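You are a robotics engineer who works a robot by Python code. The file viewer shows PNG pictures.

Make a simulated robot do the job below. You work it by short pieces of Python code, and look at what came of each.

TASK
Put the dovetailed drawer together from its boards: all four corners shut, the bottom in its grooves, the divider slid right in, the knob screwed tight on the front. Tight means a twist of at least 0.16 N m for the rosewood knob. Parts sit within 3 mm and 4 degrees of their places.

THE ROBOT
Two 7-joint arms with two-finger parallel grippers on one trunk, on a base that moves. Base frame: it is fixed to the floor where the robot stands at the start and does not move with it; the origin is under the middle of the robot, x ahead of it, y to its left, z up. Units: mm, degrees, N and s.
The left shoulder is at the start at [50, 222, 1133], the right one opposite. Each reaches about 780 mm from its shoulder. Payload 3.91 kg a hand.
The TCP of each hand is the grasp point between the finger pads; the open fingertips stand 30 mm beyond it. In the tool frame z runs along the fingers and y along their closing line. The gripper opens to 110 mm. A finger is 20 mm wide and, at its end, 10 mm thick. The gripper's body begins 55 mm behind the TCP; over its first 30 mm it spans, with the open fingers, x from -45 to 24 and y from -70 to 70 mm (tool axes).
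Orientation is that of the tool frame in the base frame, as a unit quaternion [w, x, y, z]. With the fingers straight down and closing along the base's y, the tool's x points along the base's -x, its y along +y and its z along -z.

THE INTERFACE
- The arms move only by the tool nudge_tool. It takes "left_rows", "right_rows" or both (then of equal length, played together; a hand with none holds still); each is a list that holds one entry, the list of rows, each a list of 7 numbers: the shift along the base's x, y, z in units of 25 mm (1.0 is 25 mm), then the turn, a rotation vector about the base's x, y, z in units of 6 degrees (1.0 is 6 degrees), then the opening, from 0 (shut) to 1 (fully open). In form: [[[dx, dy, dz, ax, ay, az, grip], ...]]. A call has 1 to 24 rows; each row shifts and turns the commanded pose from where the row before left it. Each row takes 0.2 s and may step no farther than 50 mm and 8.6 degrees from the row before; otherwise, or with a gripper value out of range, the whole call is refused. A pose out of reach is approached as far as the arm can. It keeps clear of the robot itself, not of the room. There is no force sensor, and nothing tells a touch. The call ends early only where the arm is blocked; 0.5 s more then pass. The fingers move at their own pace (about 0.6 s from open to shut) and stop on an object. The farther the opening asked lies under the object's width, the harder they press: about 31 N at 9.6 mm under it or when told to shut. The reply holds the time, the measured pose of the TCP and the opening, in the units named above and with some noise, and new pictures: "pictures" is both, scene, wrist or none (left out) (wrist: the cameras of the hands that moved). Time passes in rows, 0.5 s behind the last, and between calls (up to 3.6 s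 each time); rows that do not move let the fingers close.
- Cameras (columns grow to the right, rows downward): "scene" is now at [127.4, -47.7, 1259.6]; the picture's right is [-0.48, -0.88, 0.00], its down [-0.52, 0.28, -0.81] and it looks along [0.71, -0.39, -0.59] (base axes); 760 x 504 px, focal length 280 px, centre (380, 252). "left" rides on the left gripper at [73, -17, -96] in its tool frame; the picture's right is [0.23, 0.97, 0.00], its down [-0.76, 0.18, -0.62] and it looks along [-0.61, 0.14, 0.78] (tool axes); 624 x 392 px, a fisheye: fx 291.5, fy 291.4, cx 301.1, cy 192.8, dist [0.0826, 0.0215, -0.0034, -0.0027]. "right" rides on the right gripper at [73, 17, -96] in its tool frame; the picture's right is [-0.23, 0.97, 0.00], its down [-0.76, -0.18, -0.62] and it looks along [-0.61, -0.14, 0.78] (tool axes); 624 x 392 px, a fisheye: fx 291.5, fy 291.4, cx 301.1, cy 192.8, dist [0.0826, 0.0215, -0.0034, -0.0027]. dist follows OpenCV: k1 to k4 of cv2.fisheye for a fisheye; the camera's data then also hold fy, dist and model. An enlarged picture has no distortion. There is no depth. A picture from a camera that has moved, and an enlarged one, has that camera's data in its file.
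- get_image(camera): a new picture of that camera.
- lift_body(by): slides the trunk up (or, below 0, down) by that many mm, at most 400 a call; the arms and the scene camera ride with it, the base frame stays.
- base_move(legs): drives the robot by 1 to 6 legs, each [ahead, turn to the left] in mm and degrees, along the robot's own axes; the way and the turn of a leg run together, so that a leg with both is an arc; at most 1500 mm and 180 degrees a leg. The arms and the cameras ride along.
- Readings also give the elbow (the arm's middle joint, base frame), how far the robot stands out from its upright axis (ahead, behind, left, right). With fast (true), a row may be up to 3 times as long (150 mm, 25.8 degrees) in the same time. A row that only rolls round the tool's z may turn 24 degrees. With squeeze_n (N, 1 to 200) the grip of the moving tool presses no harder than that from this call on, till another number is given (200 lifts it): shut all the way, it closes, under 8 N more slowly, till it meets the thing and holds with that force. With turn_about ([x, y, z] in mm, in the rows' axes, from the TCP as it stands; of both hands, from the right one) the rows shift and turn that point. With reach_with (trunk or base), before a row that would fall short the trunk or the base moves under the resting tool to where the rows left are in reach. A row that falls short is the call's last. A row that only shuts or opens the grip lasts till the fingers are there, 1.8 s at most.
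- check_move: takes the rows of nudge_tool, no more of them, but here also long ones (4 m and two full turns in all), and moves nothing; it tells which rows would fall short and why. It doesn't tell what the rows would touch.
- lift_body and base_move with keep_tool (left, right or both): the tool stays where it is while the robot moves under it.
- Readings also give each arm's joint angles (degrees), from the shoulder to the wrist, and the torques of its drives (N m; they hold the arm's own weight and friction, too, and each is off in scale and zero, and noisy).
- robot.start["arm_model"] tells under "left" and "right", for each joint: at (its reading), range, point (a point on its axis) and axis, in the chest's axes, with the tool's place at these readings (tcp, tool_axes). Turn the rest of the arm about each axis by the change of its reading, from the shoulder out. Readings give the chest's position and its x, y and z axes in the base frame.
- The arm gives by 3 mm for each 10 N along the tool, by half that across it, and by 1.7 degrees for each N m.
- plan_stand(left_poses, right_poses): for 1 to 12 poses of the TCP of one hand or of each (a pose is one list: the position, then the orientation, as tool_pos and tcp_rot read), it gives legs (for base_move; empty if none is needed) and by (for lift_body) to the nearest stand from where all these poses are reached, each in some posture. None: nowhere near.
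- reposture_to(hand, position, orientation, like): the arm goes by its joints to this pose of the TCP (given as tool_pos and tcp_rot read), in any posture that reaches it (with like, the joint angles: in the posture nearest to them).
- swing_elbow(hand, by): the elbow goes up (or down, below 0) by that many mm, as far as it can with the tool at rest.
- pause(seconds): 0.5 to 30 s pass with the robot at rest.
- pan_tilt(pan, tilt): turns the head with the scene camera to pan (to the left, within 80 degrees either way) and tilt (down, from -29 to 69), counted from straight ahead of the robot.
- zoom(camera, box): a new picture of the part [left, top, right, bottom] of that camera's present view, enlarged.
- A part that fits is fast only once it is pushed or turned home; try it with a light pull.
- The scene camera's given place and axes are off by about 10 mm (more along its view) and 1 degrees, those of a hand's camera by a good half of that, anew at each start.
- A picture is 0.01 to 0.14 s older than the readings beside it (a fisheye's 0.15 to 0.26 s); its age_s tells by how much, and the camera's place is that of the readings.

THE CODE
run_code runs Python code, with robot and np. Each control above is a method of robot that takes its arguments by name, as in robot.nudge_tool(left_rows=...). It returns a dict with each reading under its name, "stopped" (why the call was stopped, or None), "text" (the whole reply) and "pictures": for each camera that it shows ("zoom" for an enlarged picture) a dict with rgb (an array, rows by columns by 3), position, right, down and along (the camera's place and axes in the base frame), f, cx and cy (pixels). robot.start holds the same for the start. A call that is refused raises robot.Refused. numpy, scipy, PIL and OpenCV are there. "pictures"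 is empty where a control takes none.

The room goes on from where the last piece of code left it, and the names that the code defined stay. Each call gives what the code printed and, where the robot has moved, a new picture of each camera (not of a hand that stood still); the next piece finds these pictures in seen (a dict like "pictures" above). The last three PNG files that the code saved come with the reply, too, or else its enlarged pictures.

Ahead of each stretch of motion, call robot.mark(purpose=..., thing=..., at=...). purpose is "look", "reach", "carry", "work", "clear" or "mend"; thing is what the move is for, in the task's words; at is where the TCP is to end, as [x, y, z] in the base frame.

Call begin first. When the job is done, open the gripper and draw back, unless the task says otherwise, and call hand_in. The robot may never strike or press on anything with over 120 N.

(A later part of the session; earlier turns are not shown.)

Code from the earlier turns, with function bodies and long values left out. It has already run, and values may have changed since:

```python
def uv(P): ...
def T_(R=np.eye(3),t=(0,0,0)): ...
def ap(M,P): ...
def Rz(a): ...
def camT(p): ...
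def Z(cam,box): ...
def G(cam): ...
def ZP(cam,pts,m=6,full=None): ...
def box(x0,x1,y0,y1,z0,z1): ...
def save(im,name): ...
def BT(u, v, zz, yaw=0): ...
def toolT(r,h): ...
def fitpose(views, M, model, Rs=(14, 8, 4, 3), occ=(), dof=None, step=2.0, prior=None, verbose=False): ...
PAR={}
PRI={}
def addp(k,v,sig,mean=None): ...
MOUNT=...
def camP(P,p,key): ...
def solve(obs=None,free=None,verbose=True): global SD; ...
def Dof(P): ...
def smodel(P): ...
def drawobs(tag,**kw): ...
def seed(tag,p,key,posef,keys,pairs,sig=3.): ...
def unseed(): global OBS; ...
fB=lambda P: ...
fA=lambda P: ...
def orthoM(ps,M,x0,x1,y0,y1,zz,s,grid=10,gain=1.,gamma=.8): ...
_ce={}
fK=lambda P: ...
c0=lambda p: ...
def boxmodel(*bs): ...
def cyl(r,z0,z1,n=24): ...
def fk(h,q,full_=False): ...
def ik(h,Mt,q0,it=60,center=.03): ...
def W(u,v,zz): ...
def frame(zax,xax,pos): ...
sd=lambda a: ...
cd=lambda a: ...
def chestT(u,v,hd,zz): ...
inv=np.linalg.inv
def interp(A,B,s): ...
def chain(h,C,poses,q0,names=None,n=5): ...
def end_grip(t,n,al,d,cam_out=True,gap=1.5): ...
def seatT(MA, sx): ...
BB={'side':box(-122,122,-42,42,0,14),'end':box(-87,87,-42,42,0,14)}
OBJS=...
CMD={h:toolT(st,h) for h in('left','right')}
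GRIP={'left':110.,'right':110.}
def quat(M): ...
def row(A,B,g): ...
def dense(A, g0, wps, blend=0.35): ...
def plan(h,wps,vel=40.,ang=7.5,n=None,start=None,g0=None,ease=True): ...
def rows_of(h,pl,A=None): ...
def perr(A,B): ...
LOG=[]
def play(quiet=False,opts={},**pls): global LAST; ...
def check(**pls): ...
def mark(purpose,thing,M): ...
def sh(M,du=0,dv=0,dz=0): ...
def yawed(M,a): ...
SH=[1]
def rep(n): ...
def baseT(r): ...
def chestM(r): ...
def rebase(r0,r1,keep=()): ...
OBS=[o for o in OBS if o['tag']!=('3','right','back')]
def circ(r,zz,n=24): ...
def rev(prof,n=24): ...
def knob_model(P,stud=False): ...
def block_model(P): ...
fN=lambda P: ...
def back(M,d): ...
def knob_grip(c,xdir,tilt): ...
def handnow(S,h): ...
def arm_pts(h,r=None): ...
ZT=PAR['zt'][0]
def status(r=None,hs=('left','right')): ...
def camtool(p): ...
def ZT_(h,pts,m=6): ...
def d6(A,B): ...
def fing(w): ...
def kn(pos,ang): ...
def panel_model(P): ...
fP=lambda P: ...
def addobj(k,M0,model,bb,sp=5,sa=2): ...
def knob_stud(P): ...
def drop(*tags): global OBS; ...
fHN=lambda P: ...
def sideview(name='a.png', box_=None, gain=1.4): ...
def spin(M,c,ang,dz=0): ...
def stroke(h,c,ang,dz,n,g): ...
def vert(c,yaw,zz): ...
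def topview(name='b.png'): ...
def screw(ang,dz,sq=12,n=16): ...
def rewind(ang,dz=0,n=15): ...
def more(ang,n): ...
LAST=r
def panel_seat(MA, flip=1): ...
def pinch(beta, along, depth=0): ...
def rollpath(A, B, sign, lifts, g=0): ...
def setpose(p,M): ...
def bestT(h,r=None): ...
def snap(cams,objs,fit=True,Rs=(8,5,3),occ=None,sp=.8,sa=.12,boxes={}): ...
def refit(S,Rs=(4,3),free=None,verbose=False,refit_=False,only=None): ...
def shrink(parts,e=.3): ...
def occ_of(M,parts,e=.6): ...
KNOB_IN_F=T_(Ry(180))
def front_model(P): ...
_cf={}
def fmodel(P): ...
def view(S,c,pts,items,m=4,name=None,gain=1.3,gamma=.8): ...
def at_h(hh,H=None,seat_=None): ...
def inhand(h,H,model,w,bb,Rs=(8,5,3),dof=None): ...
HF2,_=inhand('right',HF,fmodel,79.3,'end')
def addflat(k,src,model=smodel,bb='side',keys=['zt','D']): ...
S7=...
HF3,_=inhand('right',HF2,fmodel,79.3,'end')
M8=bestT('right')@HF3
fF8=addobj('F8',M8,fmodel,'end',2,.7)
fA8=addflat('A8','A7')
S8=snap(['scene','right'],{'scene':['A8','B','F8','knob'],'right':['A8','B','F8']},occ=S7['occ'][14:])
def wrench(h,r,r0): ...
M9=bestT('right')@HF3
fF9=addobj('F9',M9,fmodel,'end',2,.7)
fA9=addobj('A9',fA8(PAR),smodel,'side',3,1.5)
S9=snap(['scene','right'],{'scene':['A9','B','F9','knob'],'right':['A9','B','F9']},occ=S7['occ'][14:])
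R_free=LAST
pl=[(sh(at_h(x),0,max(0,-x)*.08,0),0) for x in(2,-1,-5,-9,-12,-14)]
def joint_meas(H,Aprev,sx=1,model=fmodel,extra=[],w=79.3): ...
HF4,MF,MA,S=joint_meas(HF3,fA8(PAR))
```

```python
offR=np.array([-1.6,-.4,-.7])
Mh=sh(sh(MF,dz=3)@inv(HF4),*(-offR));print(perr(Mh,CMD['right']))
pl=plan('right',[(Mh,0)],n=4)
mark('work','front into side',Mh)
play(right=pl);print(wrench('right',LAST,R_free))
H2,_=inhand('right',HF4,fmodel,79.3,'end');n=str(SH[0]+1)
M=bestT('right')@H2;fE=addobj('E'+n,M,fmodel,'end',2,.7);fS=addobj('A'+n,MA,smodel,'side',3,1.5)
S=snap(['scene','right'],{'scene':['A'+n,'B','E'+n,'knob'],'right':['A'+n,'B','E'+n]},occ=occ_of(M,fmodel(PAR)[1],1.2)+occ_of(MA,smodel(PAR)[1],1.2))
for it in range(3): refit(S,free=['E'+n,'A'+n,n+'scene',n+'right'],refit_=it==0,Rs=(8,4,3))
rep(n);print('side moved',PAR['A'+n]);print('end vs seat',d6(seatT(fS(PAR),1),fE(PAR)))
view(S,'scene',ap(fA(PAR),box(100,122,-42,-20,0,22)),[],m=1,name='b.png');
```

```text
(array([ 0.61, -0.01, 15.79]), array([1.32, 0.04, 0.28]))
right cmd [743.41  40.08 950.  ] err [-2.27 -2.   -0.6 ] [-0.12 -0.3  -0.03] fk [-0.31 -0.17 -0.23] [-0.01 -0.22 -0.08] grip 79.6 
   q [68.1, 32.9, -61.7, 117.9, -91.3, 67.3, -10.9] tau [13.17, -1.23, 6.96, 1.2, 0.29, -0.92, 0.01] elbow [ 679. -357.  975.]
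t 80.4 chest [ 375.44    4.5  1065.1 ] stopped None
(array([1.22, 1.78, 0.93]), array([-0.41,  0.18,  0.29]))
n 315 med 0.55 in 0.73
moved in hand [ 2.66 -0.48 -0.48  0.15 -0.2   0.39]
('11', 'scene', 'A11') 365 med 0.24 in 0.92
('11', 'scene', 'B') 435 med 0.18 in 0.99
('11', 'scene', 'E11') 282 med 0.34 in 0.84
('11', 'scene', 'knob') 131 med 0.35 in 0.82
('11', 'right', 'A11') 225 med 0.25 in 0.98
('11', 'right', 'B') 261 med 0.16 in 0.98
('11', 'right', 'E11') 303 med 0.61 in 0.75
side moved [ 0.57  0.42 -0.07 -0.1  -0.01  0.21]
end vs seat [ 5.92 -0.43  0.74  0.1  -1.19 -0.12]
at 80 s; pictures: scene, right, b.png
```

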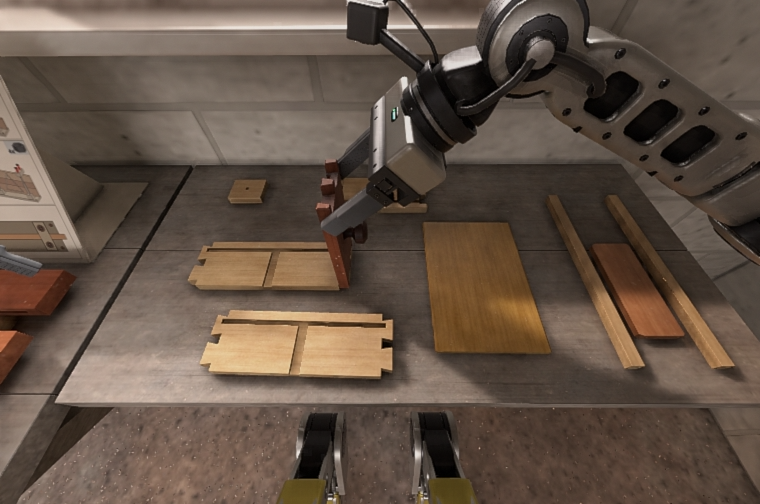

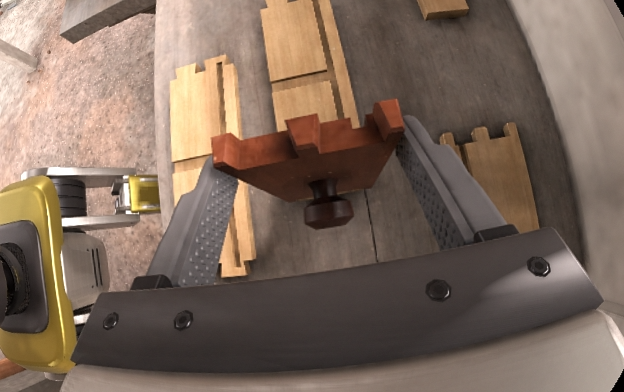

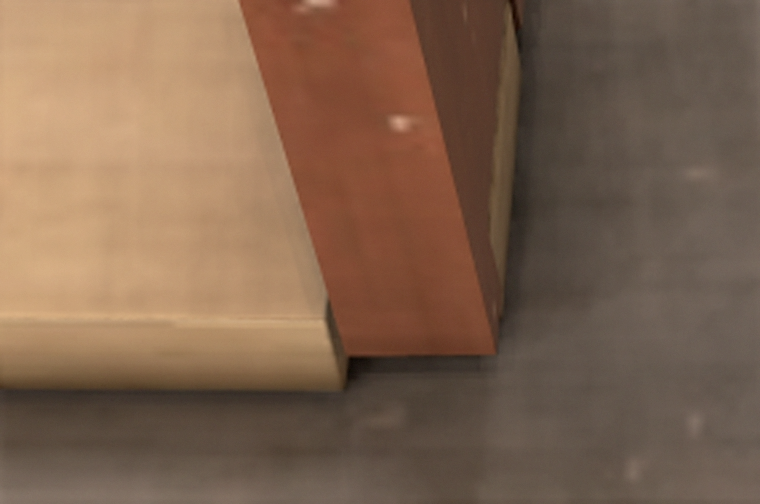

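```python
MA=fS(PAR);MF=fE(PAR)
Hc=inv(CMD['right'])@MF
print(d6(H2,inv(handnow(S,'right'))@MF))
seat=seatT(MA,1)
pl=[(sh(seat,dz=x)@inv(Hc),0) for x in(4.5,2,0,-1.2)]
mark('work','front into side',pl[-1][0])
play(right=pl);print(wrench('right',LAST,R_free))
HF5,MF,MA,S=joint_meas(inv(handnow(S,'right'))@MF,MA)
```

```text
[-0.05  0.04  0.02  0.06 -0.   -0.  ]
right cmd [744.    37.68 942.55] err [ 0.01 -0.61  1.85] [ 0.42 -0.49  0.06] fk [-0.11  0.2   1.07] [ 0.37 -0.51  0.16] grip 79.6 
   q [66.2, 34.0, -61.5, 118.2, -91.5, 65.4, -12.8] tau [10.51, -0.21, 5.31, 1.28, 0.16, -0.49, -0.01] elbow [ 672. -365.  968.]
t 81.4 chest [ 375.12    4.46 1065.2 ] stopped None
(array([ 0.15,  0.24, -5.8 ]), array([0.24, 0.03, 0.15]))
n 317 med 0.5 in 0.75
moved in hand [ 0.01 -0.   -0.05 -0.   -0.03 -0.  ]
('12', 'scene', 'A12') 329 med 0.17 in 0.98
('12', 'scene', 'B') 435 med 0.2 in 0.99
('12', 'scene', 'E12') 276 med 0.3 in 0.85
('12', 'scene', 'knob') 129 med 0.38 in 0.83
('12', 'right', 'A12') 203 med 0.23 in 0.99
('12', 'right', 'B') 253 med 0.19 in 0.99
('12', 'right', 'E12') 302 med 0.53 in 0.76
side moved [-1.67  0.36  0.24  0.02 -0.02  0.23]
end vs seat [ 0.72 -0.05 -0.7  -0.06  0.39 -0.14]
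at 81 s; pictures: scene, right, 291_zoom.png, 292_zoom.png, 293_zoom.png
```

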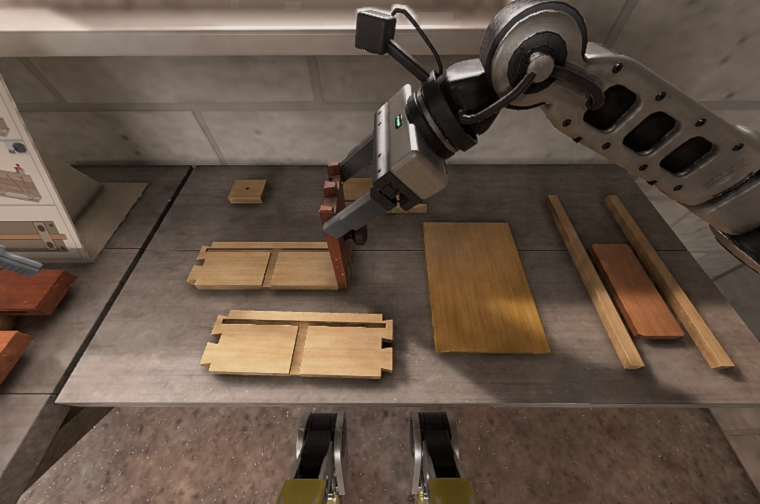

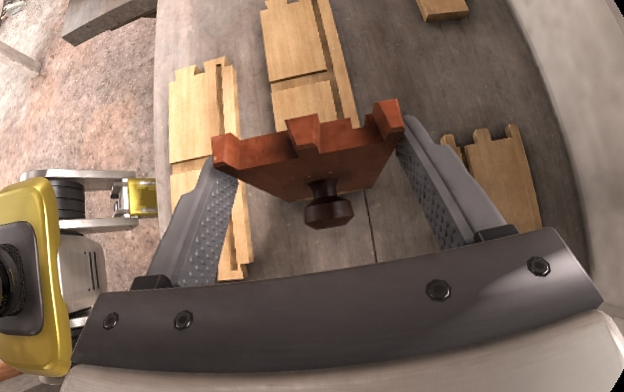

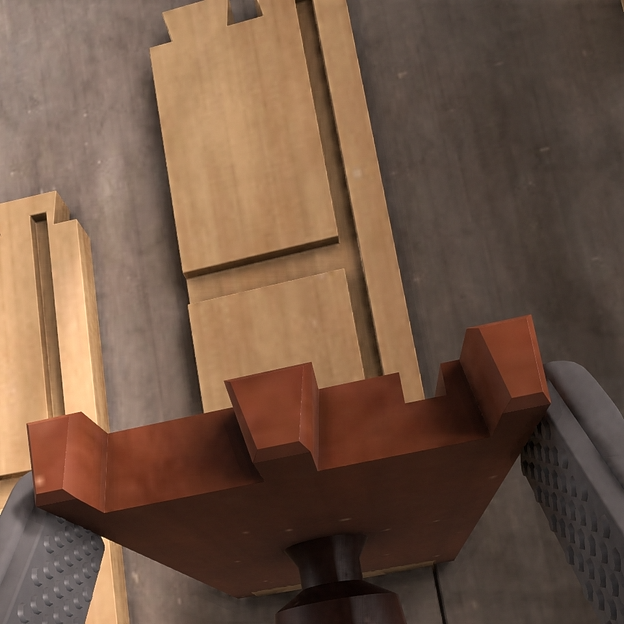

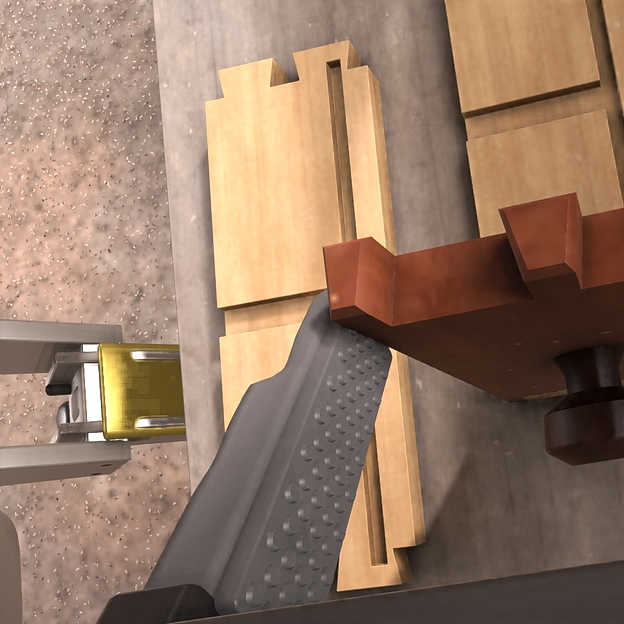

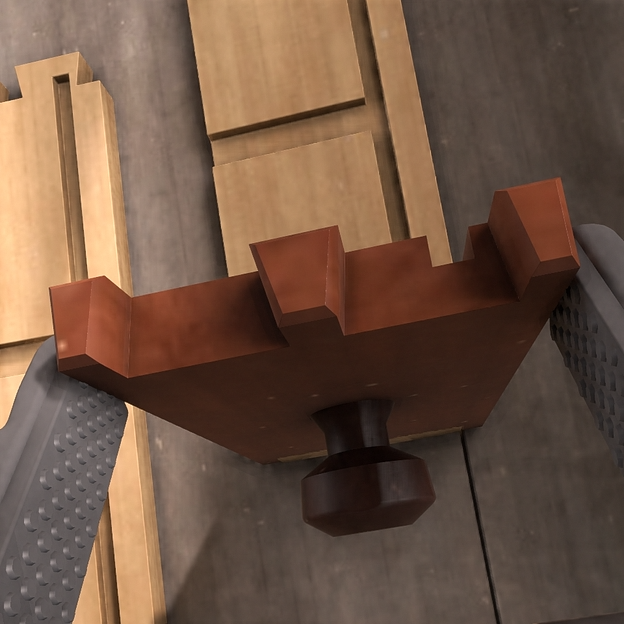

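```python
def surf(b,step=9):
    x0,x1,y0,y1,z0,z1=b;g=[np.linspace(a,c,max(2,int(abs(c-a)/step)+1)) for a,c in((x0,x1),(y0,y1),(z0,z1))]
    P=np.stack(np.meshgrid(*g),-1).reshape(-1,3)
    m=np.isin(P[:,0],(x0,x1))|np.isin(P[:,1],(y0,y1))|np.isin(P[:,2],(z0,z1));return P[m]
def hand_pts(h,w):
    d={}
    d['finger']=np.vstack([surf((-10,10,*sorted([s*w/2,s*(w/2+10)]),8,30),6) for s in(-1,1)]+[surf((-10,10,*sorted([s*w/2,s*(w/2+13)]),-40,8)) for s in(-1,1)])
    d['body']=np.vstack([surf((-24,24,-58,58,-100,-55)),surf((-45,-24,-18,18,-97,-56)),rev([(38,-110),(38,-135),(33,-155)],16)]+[surf((-12,12,*sorted([s*w/2,s*(w/2+16)]),-70,-38)) for s in(-1,1)])
    d['cam']=ap(MOUNT[h],surf((-16,16,-16,16,-34,3)))
    return d
def sdbox(P,M,b):
    Q=ap(inv(M),P);lo=np.array(b[0::2]);hi=np.array(b[1::2]);d=np.maximum(lo-Q,Q-hi)
    return np.linalg.norm(np.maximum(d,0),axis=1)+np.minimum(d.max(1),0)
MB=BT(0,0,0,1.15)
def bl(u,v): return ap(inv(MB),W(u,v,0))[:2]
xs,ys=bl(948.6,-243);yw=bl(1005,-243)[1];ye=bl(555,-142)[1];xl=bl(600,398)[0];xr=bl(600,-502)[0]
OB={'wall':(MB,(-2000,2000,yw,yw+100,0,2000)),'sill':(MB,(-1500,xs,ys,yw,1002,1031)),'bench':(MB,(xl,xr,ye,yw,745,ZT)),
    'lbench':(MB,(-1500,xl,320,yw,745,ZT)),'lstuff':(MB,(-900,xl-15,400,760,ZT,835)),'sheet':(MB,(-900,-450,735,950,ZT,1050)),
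    'batten1':(BT(755,-311.5,ZT,1.15),(-8,8,-156,156,0,13)),'batten2':(BT(757,-422,ZT,1.15),(-8,8,-156,156,0,13)),'block':(fN(PAR),(-30,30,-25,25,0,14))}
END=(-85,85,-40,40,0,14);SIDE=(-120,120,-40,40,0,14);PAN=(-75.7,75.7,-111,111,0,6);DIV=(-30,30,-75.5,75.5,0,12)
OB.update(A=(MA,SIDE),B=(fB(PAR),SIDE),front=(MF,END),knob=(MF,(-17,17,-17,17,-31,0)),back=(fK(PAR),END),panel=(fP(PAR),PAN),div=(BT(712,-365,ZT,1.15),DIV))
def clear(h,pl,held=None,skip=(),wmin=0,thr=25,q0=None,C=None,other=None):
    q=LAST[h+'_joint angles'] if q0 is None else q0;C=chestM(LAST) if C is None else C;best={};prev=(CMD[h],GRIP[h]) if q0 is None else pl[0];emax=0
    for i,(M1,g1) in enumerate(pl):
        for s in(.5,1):
            M=interp(prev[0],M1,s);g=max(wmin,prev[1]*(1-s)+g1*s)
            q,ep,er,pts=ik(h,inv(C)@M,q,it=10,center=.003);emax=max(emax,ep);pts=ap(C,pts)
            S_={k:(ap(M,P),0) for k,P in hand_pts(h,g).items()}
            S_['wrist']=(pts[5][None],46);S_['forearm']=(np.linspace(pts[3],pts[5],8)[:-1],42);S_['elbow']=(pts[3][None],58)
            if held: S_['held']=(ap(M@held[0],surf(held[1],8)),0)
            for k,(P,r) in S_.items():
                for o,(Mo,b) in OB.items():
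                    if o in skip: continue
                    d=sdbox(P,Mo,b).min()-r
                    if d<best.get((k,o),(1e9,))[0]: best[k,o]=(d,i)
        prev=(M1,g1)
    print(h,len(pl),'rows; ik err',round(emax,1),'end q',q.round(0),{k:(round(d,1),i) for k,(d,i) in sorted(best.items(),key=lambda x:x[1][0]) if d<thr})
    return q
gK=end_grip(-1,1,45,60,gap=2.0);gKw=fK(PAR)@gK
A=CMD['right'];pre=back(gKw,28)
def rollto(A,B,sign,f,pos):
    B0=B@inv(T_(Rz(sign*180)));M=interp(A,B0,f)@T_(Rz(sign*180*f));M[:3,3]=pos;return M
wr=[(back(A,45),100),(rollto(A,pre,1,.25,W(750,-60,965)),100),(rollto(A,pre,1,.6,W(785,-105,905)),100),(rollto(A,pre,1,.97,W(850,-105,850)),100),(pre,100)]
pl=[(A,100)]+plan('right',wr,vel=35,ang=13,g0=100)
clear('right',pl,wmin=80);check(right=pl)
```

```text
right 19 rows; ik err 0.0 end q [ 67.  38. -72.  76. -69.  65. 116.] {('finger', 'front'): (np.float64(-0.4), 0), ('wrist', 'sill'): (np.float64(11.1), 18), ('finger', 'back'): (np.float64(11.3), 18), ('finger', 'panel'): (np.float64(17.7), 18), ('finger', 'bench'): (np.float64(21.8), 18)}
every row is in reach
at 81 s; pictures: scene
```

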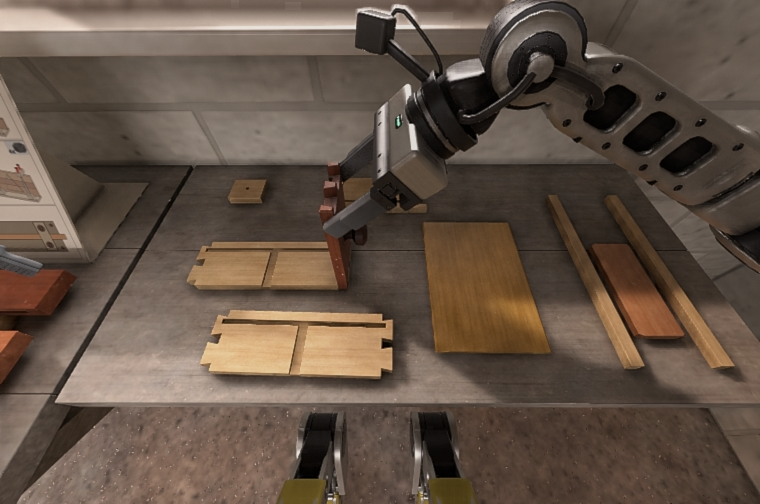

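```python
pre=sh(back(gKw,20),0,-8,2)
wr=[(back(A,45),100),(rollto(A,pre,1,.25,W(750,-60,965)),100),(rollto(A,pre,1,.6,W(785,-115,900)),100),(rollto(A,pre,1,.97,W(870,-125,838)),100),(pre,100)]
pl=[(A,100)]+plan('right',wr,vel=35,ang=13,g0=100)
clear('right',pl[1:],wmin=100,q0=LAST['right_joint angles'])
mark('reach','back',pre)
play(right=pl,opts=dict(fast=True))
```

```text
right 18 rows; ik err 0.0 end q [ 67.  38. -72.  76. -69.  65. 116.] {('finger', 'back'): (np.float64(9.1), 17), ('finger', 'front'): (np.float64(9.6), 0), ('wrist', 'sill'): (np.float64(13.7), 17), ('finger', 'panel'): (np.float64(13.9), 16), ('finger', 'bench'): (np.float64(18.2), 17)}
right cmd [903.31 -88.25 825.49] err [-0.5   1.63 -1.29] [-0.23 -0.21  0.11] fk [-2.93  0.59 -2.66] [-0.27 -0.06  0.  ] grip 100.8 
   q [65.9, 38.0, -71.4, 76.2, -69.8, 64.5, 116.1] tau [15.06, 0.62, 6.61, 2.59, 0.64, -0.37, 0.08] elbow [ 664. -381.  972.]
t 85.9 chest [ 373.4     3.68 1066.4 ] stopped None
at 86 s; pictures: scene, right
```

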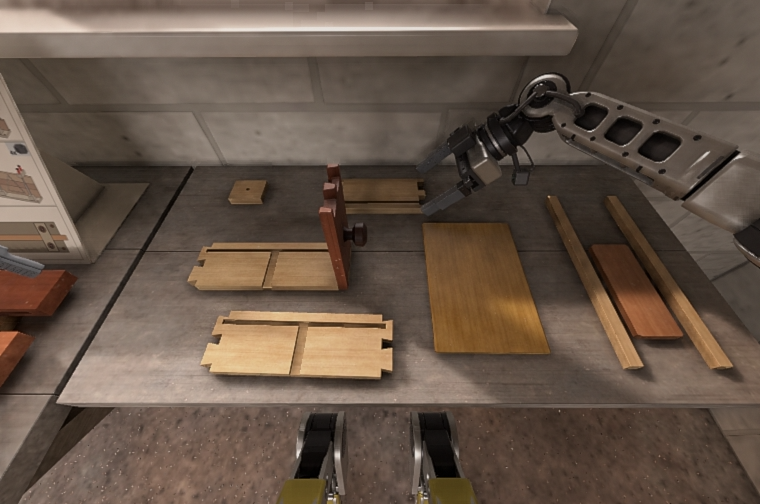

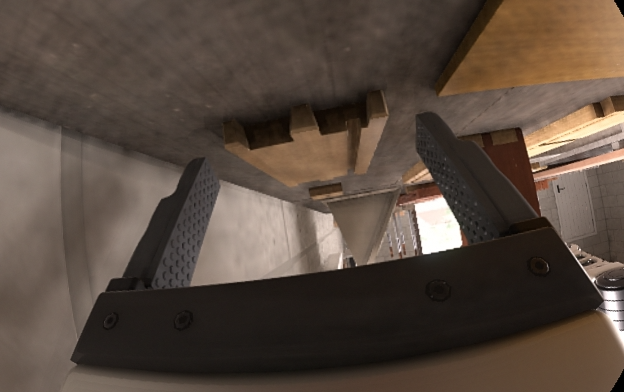

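```python
n=str(SH[0]+1)
fE=addobj('E'+n,MF,fmodel,'end',2,1.5);fS=addobj('A'+n,MA,smodel,'side',2,1.);PRI['A'+n]=(np.zeros(6),np.array([3,3,.3,.2,.2,1.5]))
S=snap(['scene','right'],{'scene':['A'+n,'B','E'+n,'knob','back'],'right':['back']},occ=occ_of(MF,fmodel(PAR)[1],1.2)+occ_of(MA,smodel(PAR)[1],1.2),Rs=(16,10,6,3))
for it in range(3): refit(S,free=['E'+n,'A'+n,n+'scene',n+'right'],refit_=it==0)
rep(n);MA=fS(PAR);MF=fE(PAR);print('end vs seat',d6(seatT(MA,1),MF));print('true-CMD',*perr(handnow(S,'right'),CMD['right']))
a=view(S,'right',ap(MA,box(110,122,-42,42,0,25)),[],m=3,gain=1.5)
save(np.hstack([a,drawobs((n,'right','back'),gain=1.5)]),'a.png')
```

```text
('13', 'scene', 'A13') 363 med 0.23 in 0.94
('13', 'scene', 'B') 435 med 0.2 in 0.99
('13', 'scene', 'E13') 332 med 0.29 in 0.88
('13', 'scene', 'knob') 138 med 0.35 in 0.8
('13', 'scene', 'back') 183 med 0.51 in 0.89
('13', 'right', 'back') 222 med 0.86 in 0.62
end vs seat [ 0.75 -0.8  -0.55  0.05  0.12 -0.18]
true-CMD [-2.46  1.49 -2.64] [-0.16 -0.16 -0.53]
at 86 s; pictures: a.png
```

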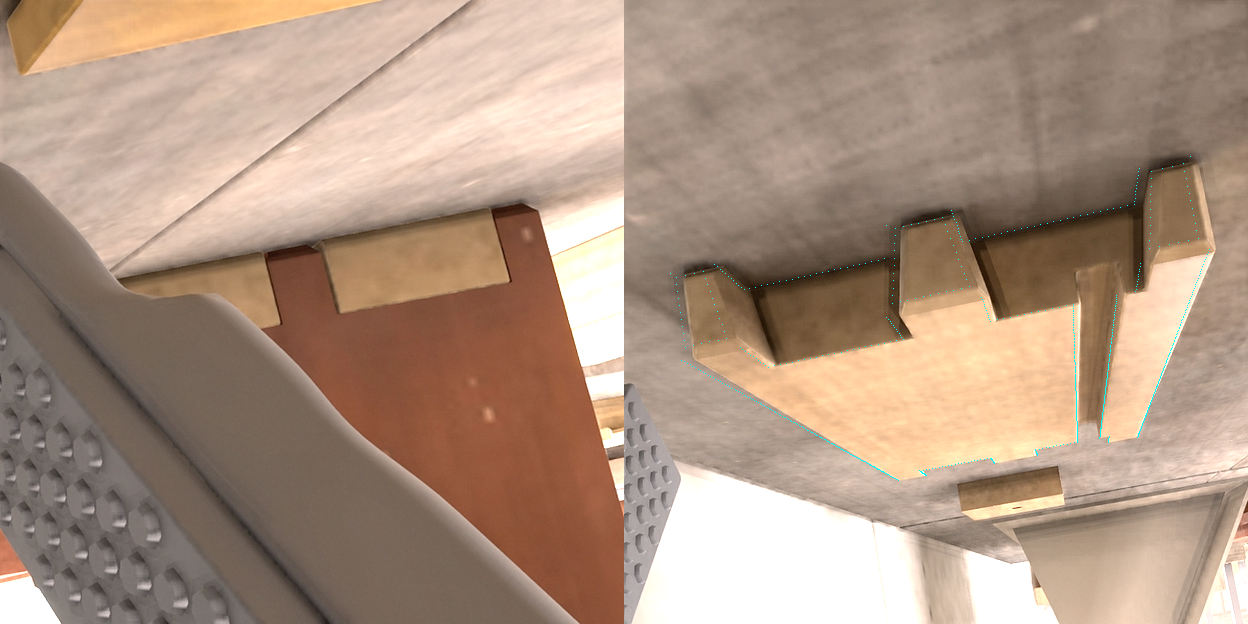

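```python
def end_model(P):
    d=Dof(P);L,Ls,c=85.,71.,3.;W,T=40.,14.
    a0,a1,b0,b1=P['EP']
    E=[];parts=[box(-Ls,Ls,-W,W,0,T)]
    for sy in(-1,1):
        for zz in(0,T): E.append(((-L+c,sy*W,zz),(L-c,sy*W,zz)))
    for sx in(-1,1):
        for (yi0,yi1,yo0,yo1) in((-W,-b0,-W,-b1),(-a0,a0,-a1,a1),(b0,W,b1,W)):
            sec=[(yo0,0),(yo1,0),(yi1,T),(yi0,T)];k=1.5;ins=[(yo0+k,k),(yo1-k,k),(yi1-k,T-k),(yi0+k,T-k)]
            for y,zz in sec:
                if abs(y)<W: E.append(((sx*Ls,y,zz),(sx*(L-c),y,zz)))
            parts.append(np.array([(sx*x,y,zz) for x in(Ls-.5,L-c) for y,zz in sec]+[(sx*L,y,zz) for y,zz in ins]))
        for sy in(-1,1):
            E+=[((sx*Ls,sy*a1,0),(sx*Ls,sy*b1,0)),((sx*Ls,sy*a0,T),(sx*Ls,sy*(d['g0'] if sy>0 else b0),T))]
    for g in(d['g0'],d['g1']): E.append(((-Ls,g,T),(Ls,g,T)))
    return np.array(E,float),parts
addp('EP',[7.0,4.7,30.6,32.9],.5)
def emodel2(P):
    k=P['EP'].tobytes()+b'2'
    if k not in _ce: _ce[k]=end_model(P)
    return _ce[k]
def fmodel2(P):
    k=P['EP'].tobytes()+b'2'
    if k not in _cf:
        E,parts=emodel2(P);E2,p2=knob_model(P);_cf[k]=(np.concatenate([E,ap(KNOB_IN_F,E2)]),parts+[ap(KNOB_IN_F,x) for x in p2])
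    return _cf[k]
OBJS['back']=(fK,emodel2,'end',['back','zt','EP'])
q=camP(PAR,S['right','back'],n+'right')
pairs=[((-71,-30.6,14),(776-624,365)),((-71,-7,14),(911-624,338)),((-71,7,14),(997-624,321)),((-71,20.5,14),(1077-624,304)),((-71,30.6,14),(1146-624,291)),((71,20.5,14),(1077-624,443))]
drop((n,'right','back'));seed(1,S['right','back'],n+'right',fK,['back'],pairs,1.5)
solve(obs=[o for o in OBS if o['tag'][0] in(n,'seed')],free=[n+'right',n+'scene'],verbose=False);print(OBS[-1]['f'](PAR));unseed()
for it in range(3): refit(S,free=['EP',n+'scene',n+'right'],only=[('right','back'),('scene','back')],Rs=(3,))
rep(n);print(PAR['EP']);print('true-CMD',*perr(handnow(S,'right'),CMD['right']))
save(drawobs((n,'right','back'),gain=1.5),'a.png')
```

```text
[-0.87  0.53  0.65 -0.06 -0.47 -0.14  1.8  -0.11 -1.65 -0.08  0.   -0.06]
('13', 'scene', 'A13') 363 med 0.23 in 0.95
('13', 'scene', 'B') 435 med 0.19 in 0.99
('13', 'scene', 'E13') 332 med 0.29 in 0.89
('13', 'scene', 'knob') 138 med 0.34 in 0.8
('13', 'scene', 'back') 161 med 0.5 in 0.88
('13', 'right', 'back') 194 med 0.25 in 0.95
[ 6.93  4.51 30.43 33.32]
true-CMD [-0.86  0.85 -2.31] [-0.24 -0.01 -0.02]
at 86 s; pictures: a.png
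```

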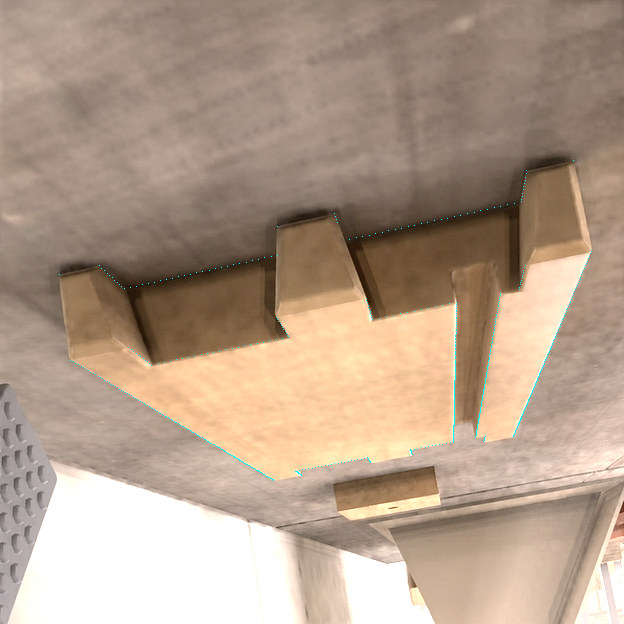

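```python
CMD['right']=handnow(S,'right')
OB.update(A=(MA,SIDE),front=(MF,END),knob=(MF,(-17,17,-17,17,-31,0)),lefthand=(CMD['left'],(-45,90,-70,70,-130,30)))
pl=plan('right',[(gKw,92)],n=3)
mark('reach','back',gKw)
play(right=pl+[(gKw,0)])
HK,_=inhand('right',inv(gK),emodel2,79.3,'end',Rs=(12,8,5,3))
seat=seatT(MA,-1);hov=sh(seat,dz=19)@inv(HK);A=CMD['right']
wr=[(sh(A,-4,0,16),0),(rollto(A,hov,-1,0,W(852,-52,862)),0),(rollto(A,hov,-1,.08,W(832,50,995)),0),(rollto(A,hov,-1,.5,W(785,185,1005)),0),(rollto(A,hov,-1,.95,hov[:3,3]+W(4,-8,22)),0),(hov,0)]
pl=plan('right',wr,vel=36,ang=13)
clear('right',pl,held=(HK,END),skip=['back'],wmin=80,thr=40);check(right=pl);save(_['rgb'],'a.png')
```

```text
right cmd [903.04 -66.11 809.35] err [ 0.35 -0.57  1.85] [-0.06 -0.14  0.04] fk [-0.99 -1.01 -0.2 ] [-0.15 -0.19  0.03] grip 79.3 
   q [65.1, 34.9, -72.3, 74.5, -71.1, 62.4, 116.4] tau [14.73, 0.33, 6.28, 2.91, 0.71, -0.32, 0.02] elbow [ 671. -364.  967.]
t 87.7 chest [ 373.49    3.72 1066.4 ] stopped None
n 197 med 0.25 in 0.84
moved in hand [-0.01  0.58  0.15  0.05 -0.1   0.37]
right 21 rows; ik err 0.0 end q [ 86.  -7. -81.  82. -93.  54.  -2.] {('finger', 'front'): (np.float64(0.4), 7), ('held', 'A'): (np.float64(5.0), 20), ('held', 'bench'): (np.float64(7.3), 0), ('held', 'front'): (np.float64(7.5), 6), ('finger', 'bench'): (np.float64(9.4), 0), ('held', 'lefthand'): (np.float64(14.6), 12), ('wrist', 'sill'): (np.float64(18.2), 0), ('finger', 'panel'): (np.float64(19.2), 0), ('finger', 'lefthand'): (np.float64(21.7), 20), ('held', 'panel'): (np.float64(22.5), 1), ('cam', 'bench'): (np.float64(35.1), 0), ('finger', 'knob'): (np.float64(38.0), 4), ('body', 'front'): (np.float64(39.6), 10), ('held', 'knob'): (np.float64(39.8), 4)}
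every row is in reach
at 88 s; pictures: scene, right, a.png
```

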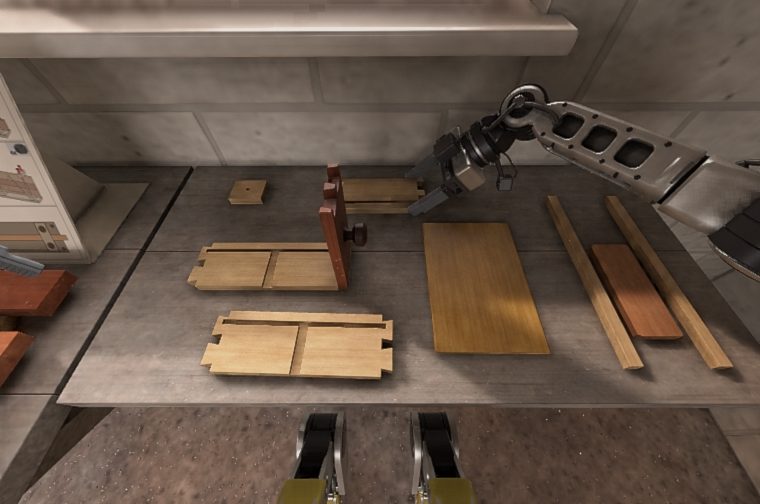

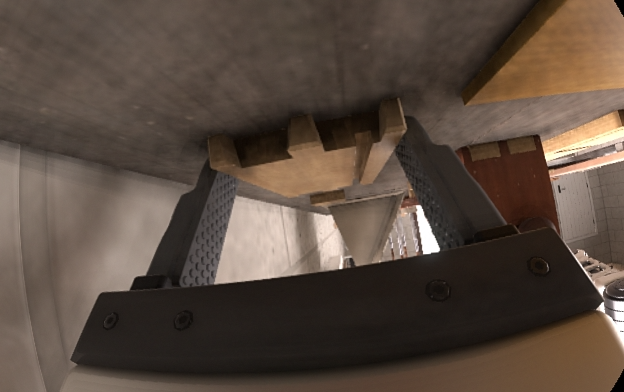

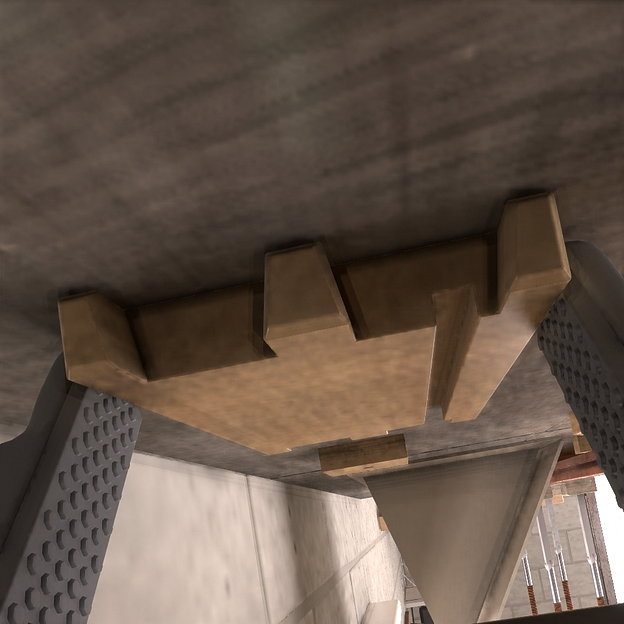

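```python
wr=[(sh(A,-4,0,16),0),(rollto(A,hov,-1,0,W(858,-58,858)),0),(rollto(A,hov,-1,.03,W(855,-5,1015)),0),(rollto(A,hov,-1,.25,W(828,115,1045)),0),(rollto(A,hov,-1,.6,W(795,205,1020)),0),(rollto(A,hov,-1,.96,hov[:3,3]+W(5,-8,22)),0),(hov,0)]
pl=plan('right',wr,vel=38,ang=14)
clear('right',pl,held=(HK,END),skip=['back'],wmin=80,thr=40);check(right=pl)
```

```text
right 21 rows; ik err 0.0 end q [ 86.  -7. -80.  82. -94.  54.  -2.] {('held', 'A'): (np.float64(5.0), 20), ('held', 'bench'): (np.float64(7.6), 0), ('finger', 'bench'): (np.float64(9.7), 0), ('wrist', 'sill'): (np.float64(18.1), 0), ('held', 'lefthand'): (np.float64(19.1), 14), ('finger', 'panel'): (np.float64(19.2), 0), ('finger', 'lefthand'): (np.float64(21.7), 20), ('held', 'panel'): (np.float64(23.2), 1), ('held', 'front'): (np.float64(26.9), 5), ('body', 'sill'): (np.float64(28.8), 4), ('finger', 'sill'): (np.float64(35.3), 5), ('cam', 'bench'): (np.float64(35.4), 0)}
every row is in reach
at 88 s; pictures: scene
```

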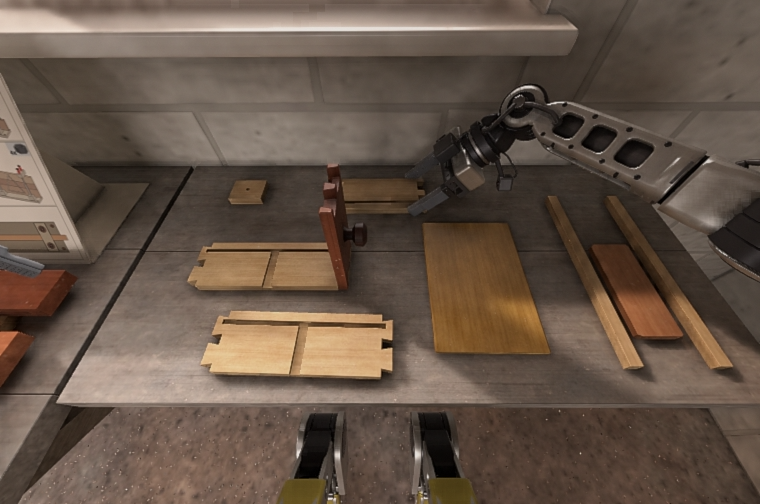

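```python
pl=plan('right',wr,vel=38,ang=14,n=24)
mark('carry','back',hov)
play(right=pl,opts=dict(fast=True))
HK,_=inhand('right',HK,emodel2,79.3,'end')
n=str(SH[0]+1);M=bestT('right')@HK
fE=addobj('E'+n,M,emodel2,'end',2,.7);fS=addobj('A'+n,MA,smodel,'side',1,.5);PRI['A'+n]=(np.zeros(6),np.array([1,1,.3,.2,.2,.5]))
OBJS['Fr']=(lambda P:MF,fmodel2,'end',[])
S=snap(['scene','right','left'],{'scene':['A'+n,'B','E'+n,'knob'],'right':['A'+n,'B','E'+n],'left':['A'+n,'E'+n]},occ=occ_of(M,emodel2(PAR)[1],1.2)+occ_of(MA,smodel(PAR)[1],1.2)+occ_of(MF,fmodel2(PAR)[1],-1))
for it in range(3): refit(S,free=['E'+n,'A'+n,n+'scene',n+'right',n+'left'],refit_=it==0)
rep(n);print('side moved',PAR['A'+n]);print('end vs seat',d6(seatT(fS(PAR),-1),fE(PAR)))
items=[(fE(PAR),emodel2(PAR)),(fS(PAR),smodel(PAR),(0,255,0))];J=ap(MA,box(-125,-98,-42,42,0,45))
view(S,'scene',J,items,name='a.png');save(np.hstack([view(S,'right',J,items),view(S,'left',J,items)]),'b.png')
```

```text
right cmd [739.88 265.65 959.19] err [ 0.18 -0.7   1.21] [ 0.11 -0.08 -0.1 ] fk [-1.18 -1.48 -0.14] [ 0.05 -0.   -0.13] grip 79.3 
   q [84.3, -7.0, -78.8, 82.2, -95.7, 55.9, -1.6] tau [13.71, -1.71, 7.44, 0.87, 0.11, -0.85, -0.04] elbow [ 719. -152. 1043.]
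t 93.0 chest [ 373.4     3.68 1066.4 ] stopped None
n 198 med 0.26 in 0.84
moved in hand [ 1.49 -0.01 -0.03  0.07  0.02  0.02]
('14', 'scene', 'A14') 306 med 0.52 in 0.87
('14', 'scene', 'B') 435 med 0.22 in 0.98
('14', 'scene', 'E14') 104 med 0.33 in 0.9
('14', 'scene', 'knob') 123 med 0.41 in 0.84
('14', 'right', 'A14') 60 med 0.5 in 0.93
('14', 'right', 'B') 58 med 0.46 in 0.67
('14', 'right', 'E14') 187 med 0.78 in 0.73
('14', 'left', 'A14') 128 med 1.25 in 0.48
('14', 'left', 'E14') 110 med 0.94 in 0.61
side moved [-0.23 -0.2   0.18  0.14  0.33  0.25]
end vs seat [-17.1    0.57   0.46   0.1   -0.26  -0.08]
at 93 s; pictures: scene, right, a.png, b.png
```

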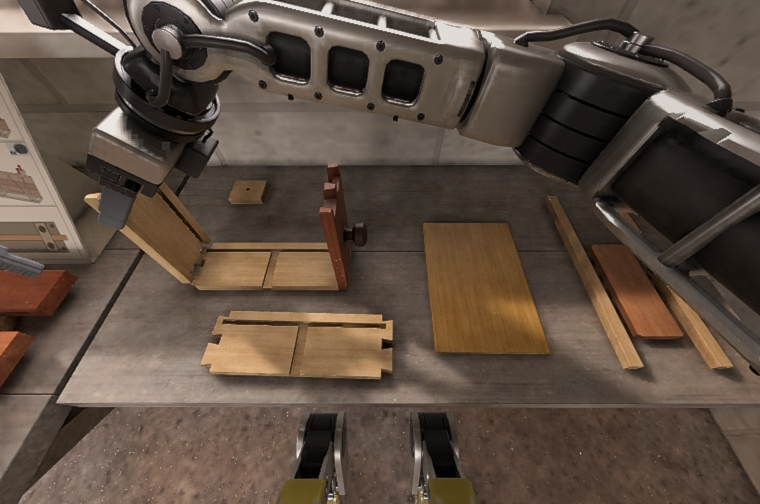

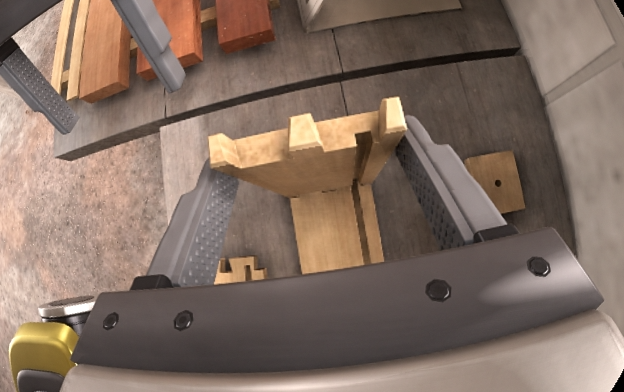

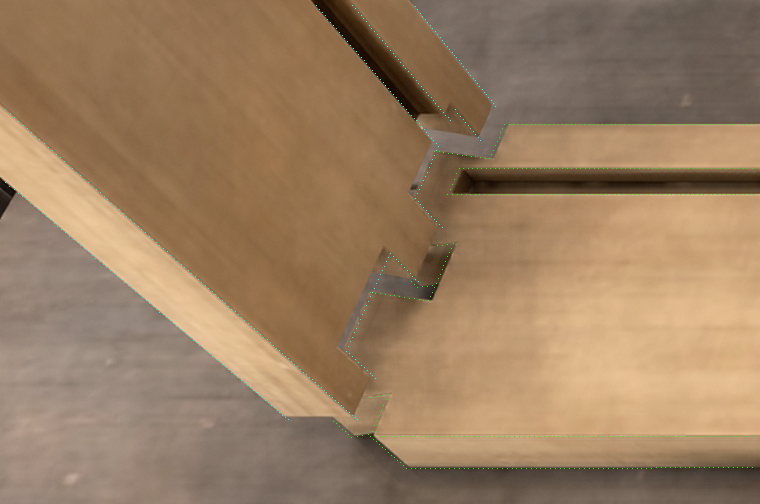

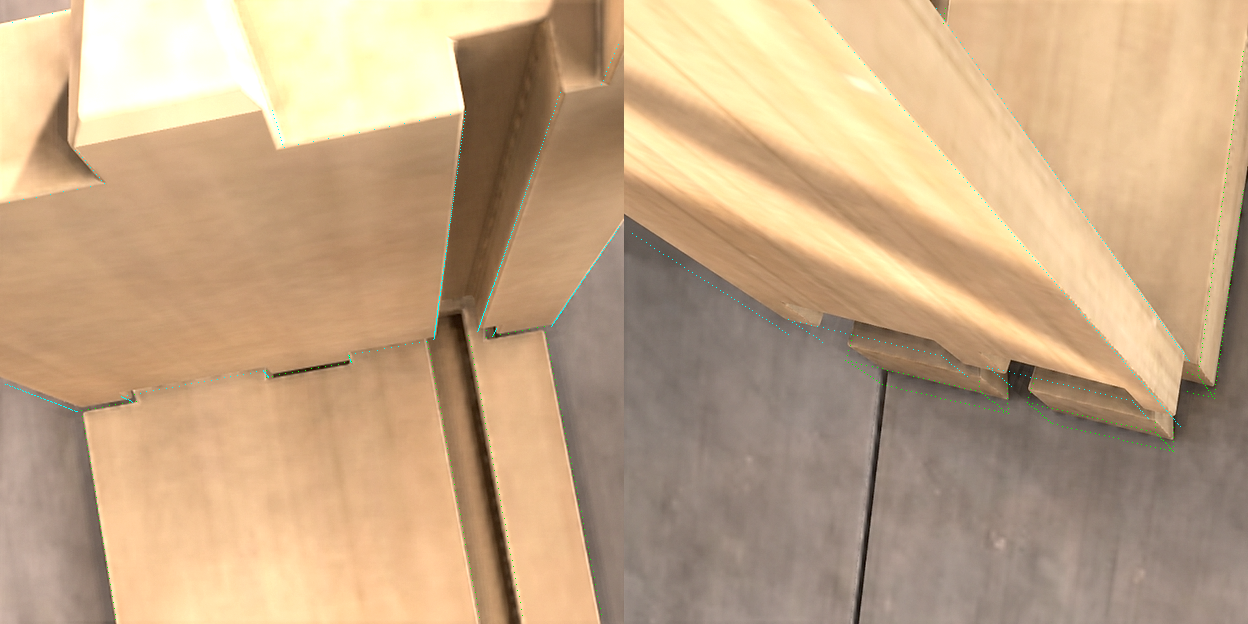

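```python
drop((n,'left','A'+n),(n,'left','E'+n))
for k in('A'+n,n+'left'): PAR[k][:]=0
keep=[k for k in S if isinstance(k,tuple) and k[0]!='left']
for it in range(3): refit(S,free=['E'+n,'A'+n,n+'scene',n+'right'],refit_=it==0,only=keep)
rep(n);print('side moved',PAR['A'+n],PAR[n+'right']);print('end vs seat',d6(seatT(fS(PAR),-1),fE(PAR)))
print('in hand',d6(HK,inv(handnow(S,'right'))@fE(PAR)))
print('left reading vs fk',*perr(toolT(LAST,'left'),arm_pts('left')[0]),'cam vs fk',*perr(camT(G('left'))@inv(MOUNT['left']),arm_pts('left')[0]))
items=[(fE(PAR),emodel2(PAR)),(fS(PAR),smodel(PAR),(0,255,0))]
view(S,'scene',J,items,name='a.png');save(np.hstack([view(S,'right',J,items),view(S,'left',J,items)]),'b.png')
```

```text
('14', 'scene', 'A14') 332 med 0.41 in 0.93
('14', 'scene', 'B') 435 med 0.21 in 0.98
('14', 'scene', 'E14') 105 med 0.3 in 0.81
('14', 'scene', 'knob') 124 med 0.45 in 0.83
('14', 'right', 'A14') 64 med 0.15 in 1.0
('14', 'right', 'B') 107 med 0.43 in 0.83
('14', 'right', 'E14') 191 med 0.41 in 0.85
side moved [ 0.15 -0.27  0.26  0.02  0.08  0.06] [ 0.93  1.26  0.5   0.04  0.02 -0.19]
end vs seat [-17.42   0.75  -0.14   0.16   0.05   0.07]
in hand [ 0.12 -0.1  -0.03  0.07  0.02 -0.05]
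left reading vs fk [ 1.89 -0.71  0.22] [-0.04 -0.1   0.05] cam vs fk [1.12 2.44 0.03] [0.12 0.1  0.16]
at 93 s; pictures: a.png, b.png
```

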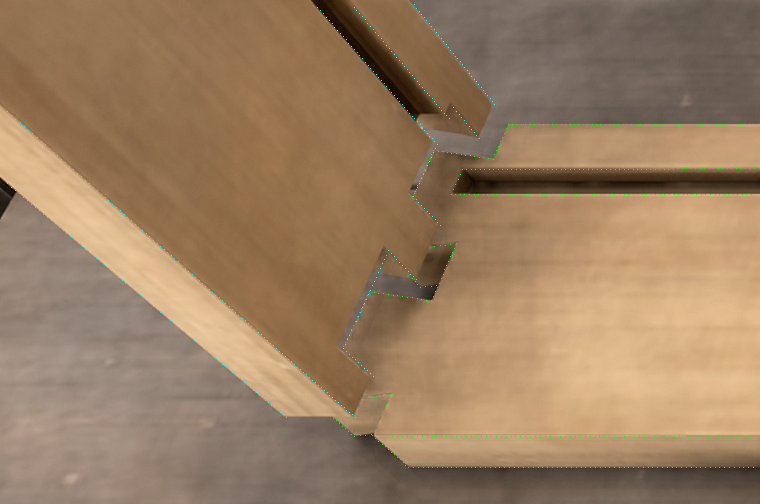

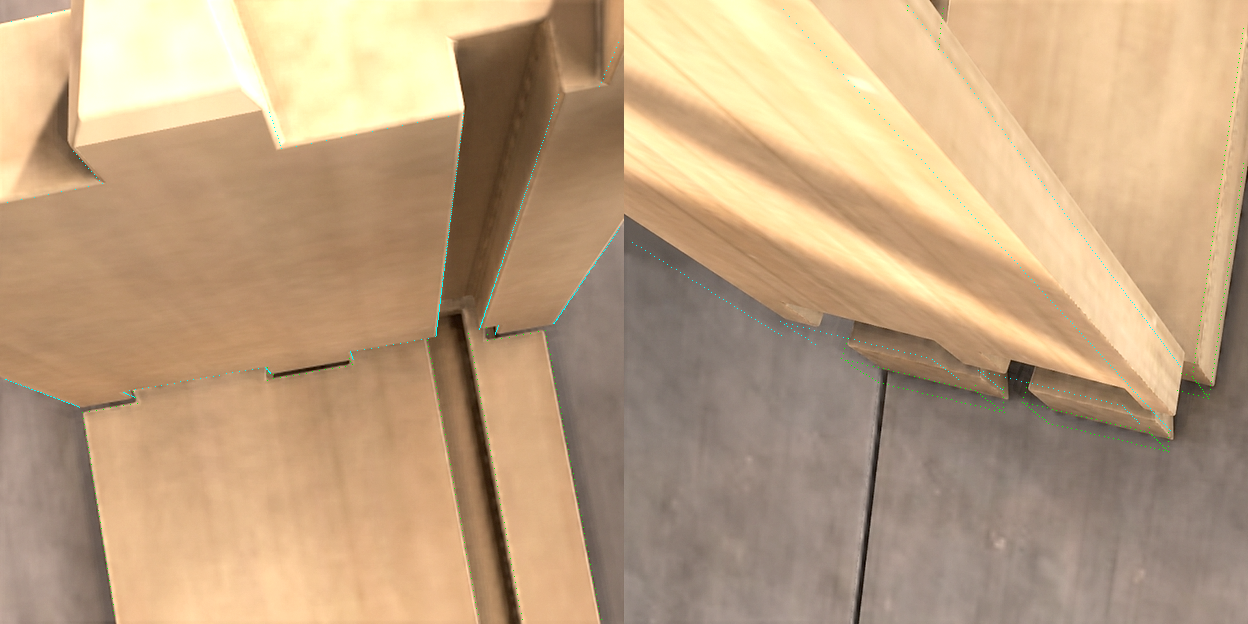

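```python
R_free=LAST;MA=fS(PAR);seat=seatT(MA,-1);Hc=inv(CMD['right'])@fE(PAR)
pl=[(sh(seat,dz=x)@inv(Hc),0) for x in(16.3,14.5,12.5,10,6.5,3,0,-2)]
mark('work','back into side',pl[-1][0])
play(right=pl);print(wrench('right',LAST,R_free))
HK,MK,MA,S=joint_meas(HK,MA,-1,emodel2,occ_of(MF,fmodel2(PAR)[1],-1))
view(S,'scene',J,[],name='a.png');
```

```text
right cmd [739.27 265.56 939.8 ] err [-0.06 -1.87  2.5 ] [-0.04 -0.23  0.27] fk [-0.97 -0.95  1.44] [-0.04 -0.2   0.32] grip 79.3 
   q [82.5, -6.9, -80.2, 82.1, -96.6, 54.6, -2.8] tau [13.34, -1.92, 7.38, 1.68, -0.03, -0.99, 0.05] elbow [ 718. -155. 1032.]
t 95.0 chest [ 373.49    3.72 1066.4 ] stopped None
(array([-1.72, -0.31, -0.65]), array([ 0.25, -0.26, -0.38]))
n 198 med 0.3 in 0.82
moved in hand [-0.06 -0.   -0.05 -0.01  0.04 -0.  ]
('15', 'scene', 'A15') 276 med 0.32 in 0.95
('15', 'scene', 'B') 435 med 0.21 in 0.98
('15', 'scene', 'E15') 77 med 0.19 in 0.86
('15', 'scene', 'knob') 129 med 0.38 in 0.84
('15', 'right', 'A15') 52 med 0.35 in 0.98
('15', 'right', 'B') 55 med 0.34 in 0.93
('15', 'right', 'E15') 163 med 0.47 in 0.83
side moved [-0.28 -0.03 -0.26 -0.05  0.05  0.14]
end vs seat [-0.    0.11  0.02 -0.05  0.07  0.19]
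at 95 s; pictures: scene, right, a.png
```

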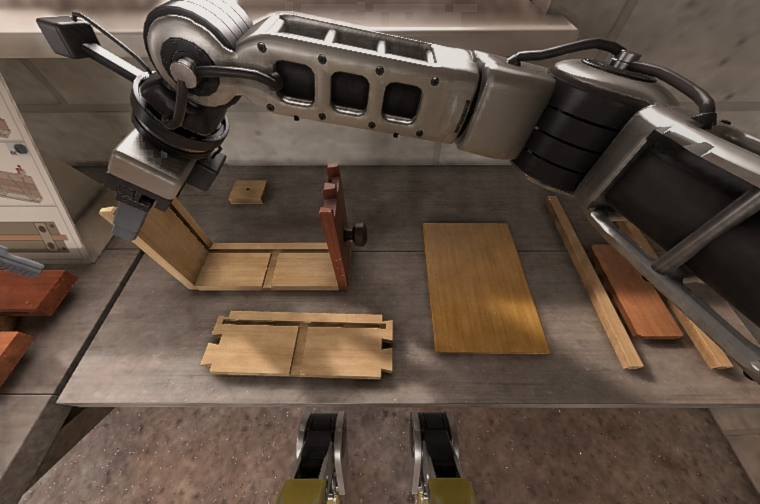

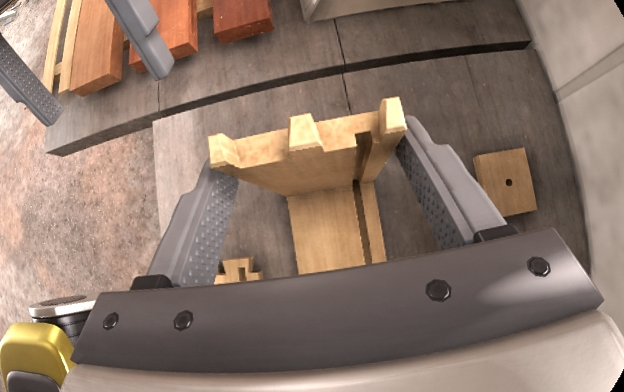

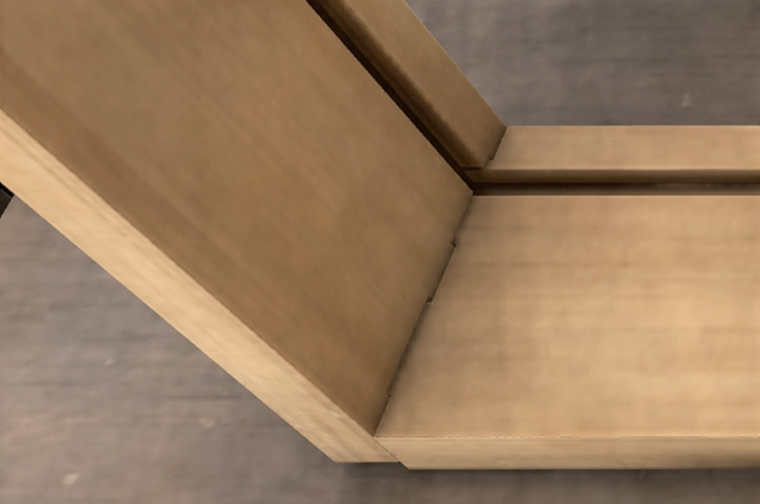

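```python
n=S['n'];OB.update(A=(MA,SIDE),back=(MK,END))
PAR['PD'][:]=[151.4,221.8,6,1.3,3];PRI['PD']=(PAR['PD'].copy(),np.array([.5,.5,.2,.3,.3]))
drop(('0','scene','panel'),('0','right','panel'))
p=ZP('scene',ap(fP(PAR),BB['panel']),8,S['scene']);q=camP(PAR,p,n+'scene')
Mp,_=fitpose([q],fP(PAR),panel_model(PAR),dof=[0,1,5],Rs=(6,4,3),verbose=True);print(uv(Mp[:3,3]),d6(fP(PAR),Mp))
pe=Z('scene',[420,330,580,436]);qe=camP(PAR,pe,n+'scene')
save(np.hstack([orthoM([q],Mp,-85,85,-120,120,6,3,10),orthoM([qe],MB,50,230,510,750,ZT,3,10)]),'a.png');print(ye,ap(inv(MB),Mp[:3,3]))
```

```text
n 168 med 0.66 in 0.66
[ 724.87 -142.49  779.07] [ 0.58  0.32  0.    0.    0.   -0.03]
552.0382797565118 [157.01 721.87 779.07]
at 95 s; pictures: a.png
```

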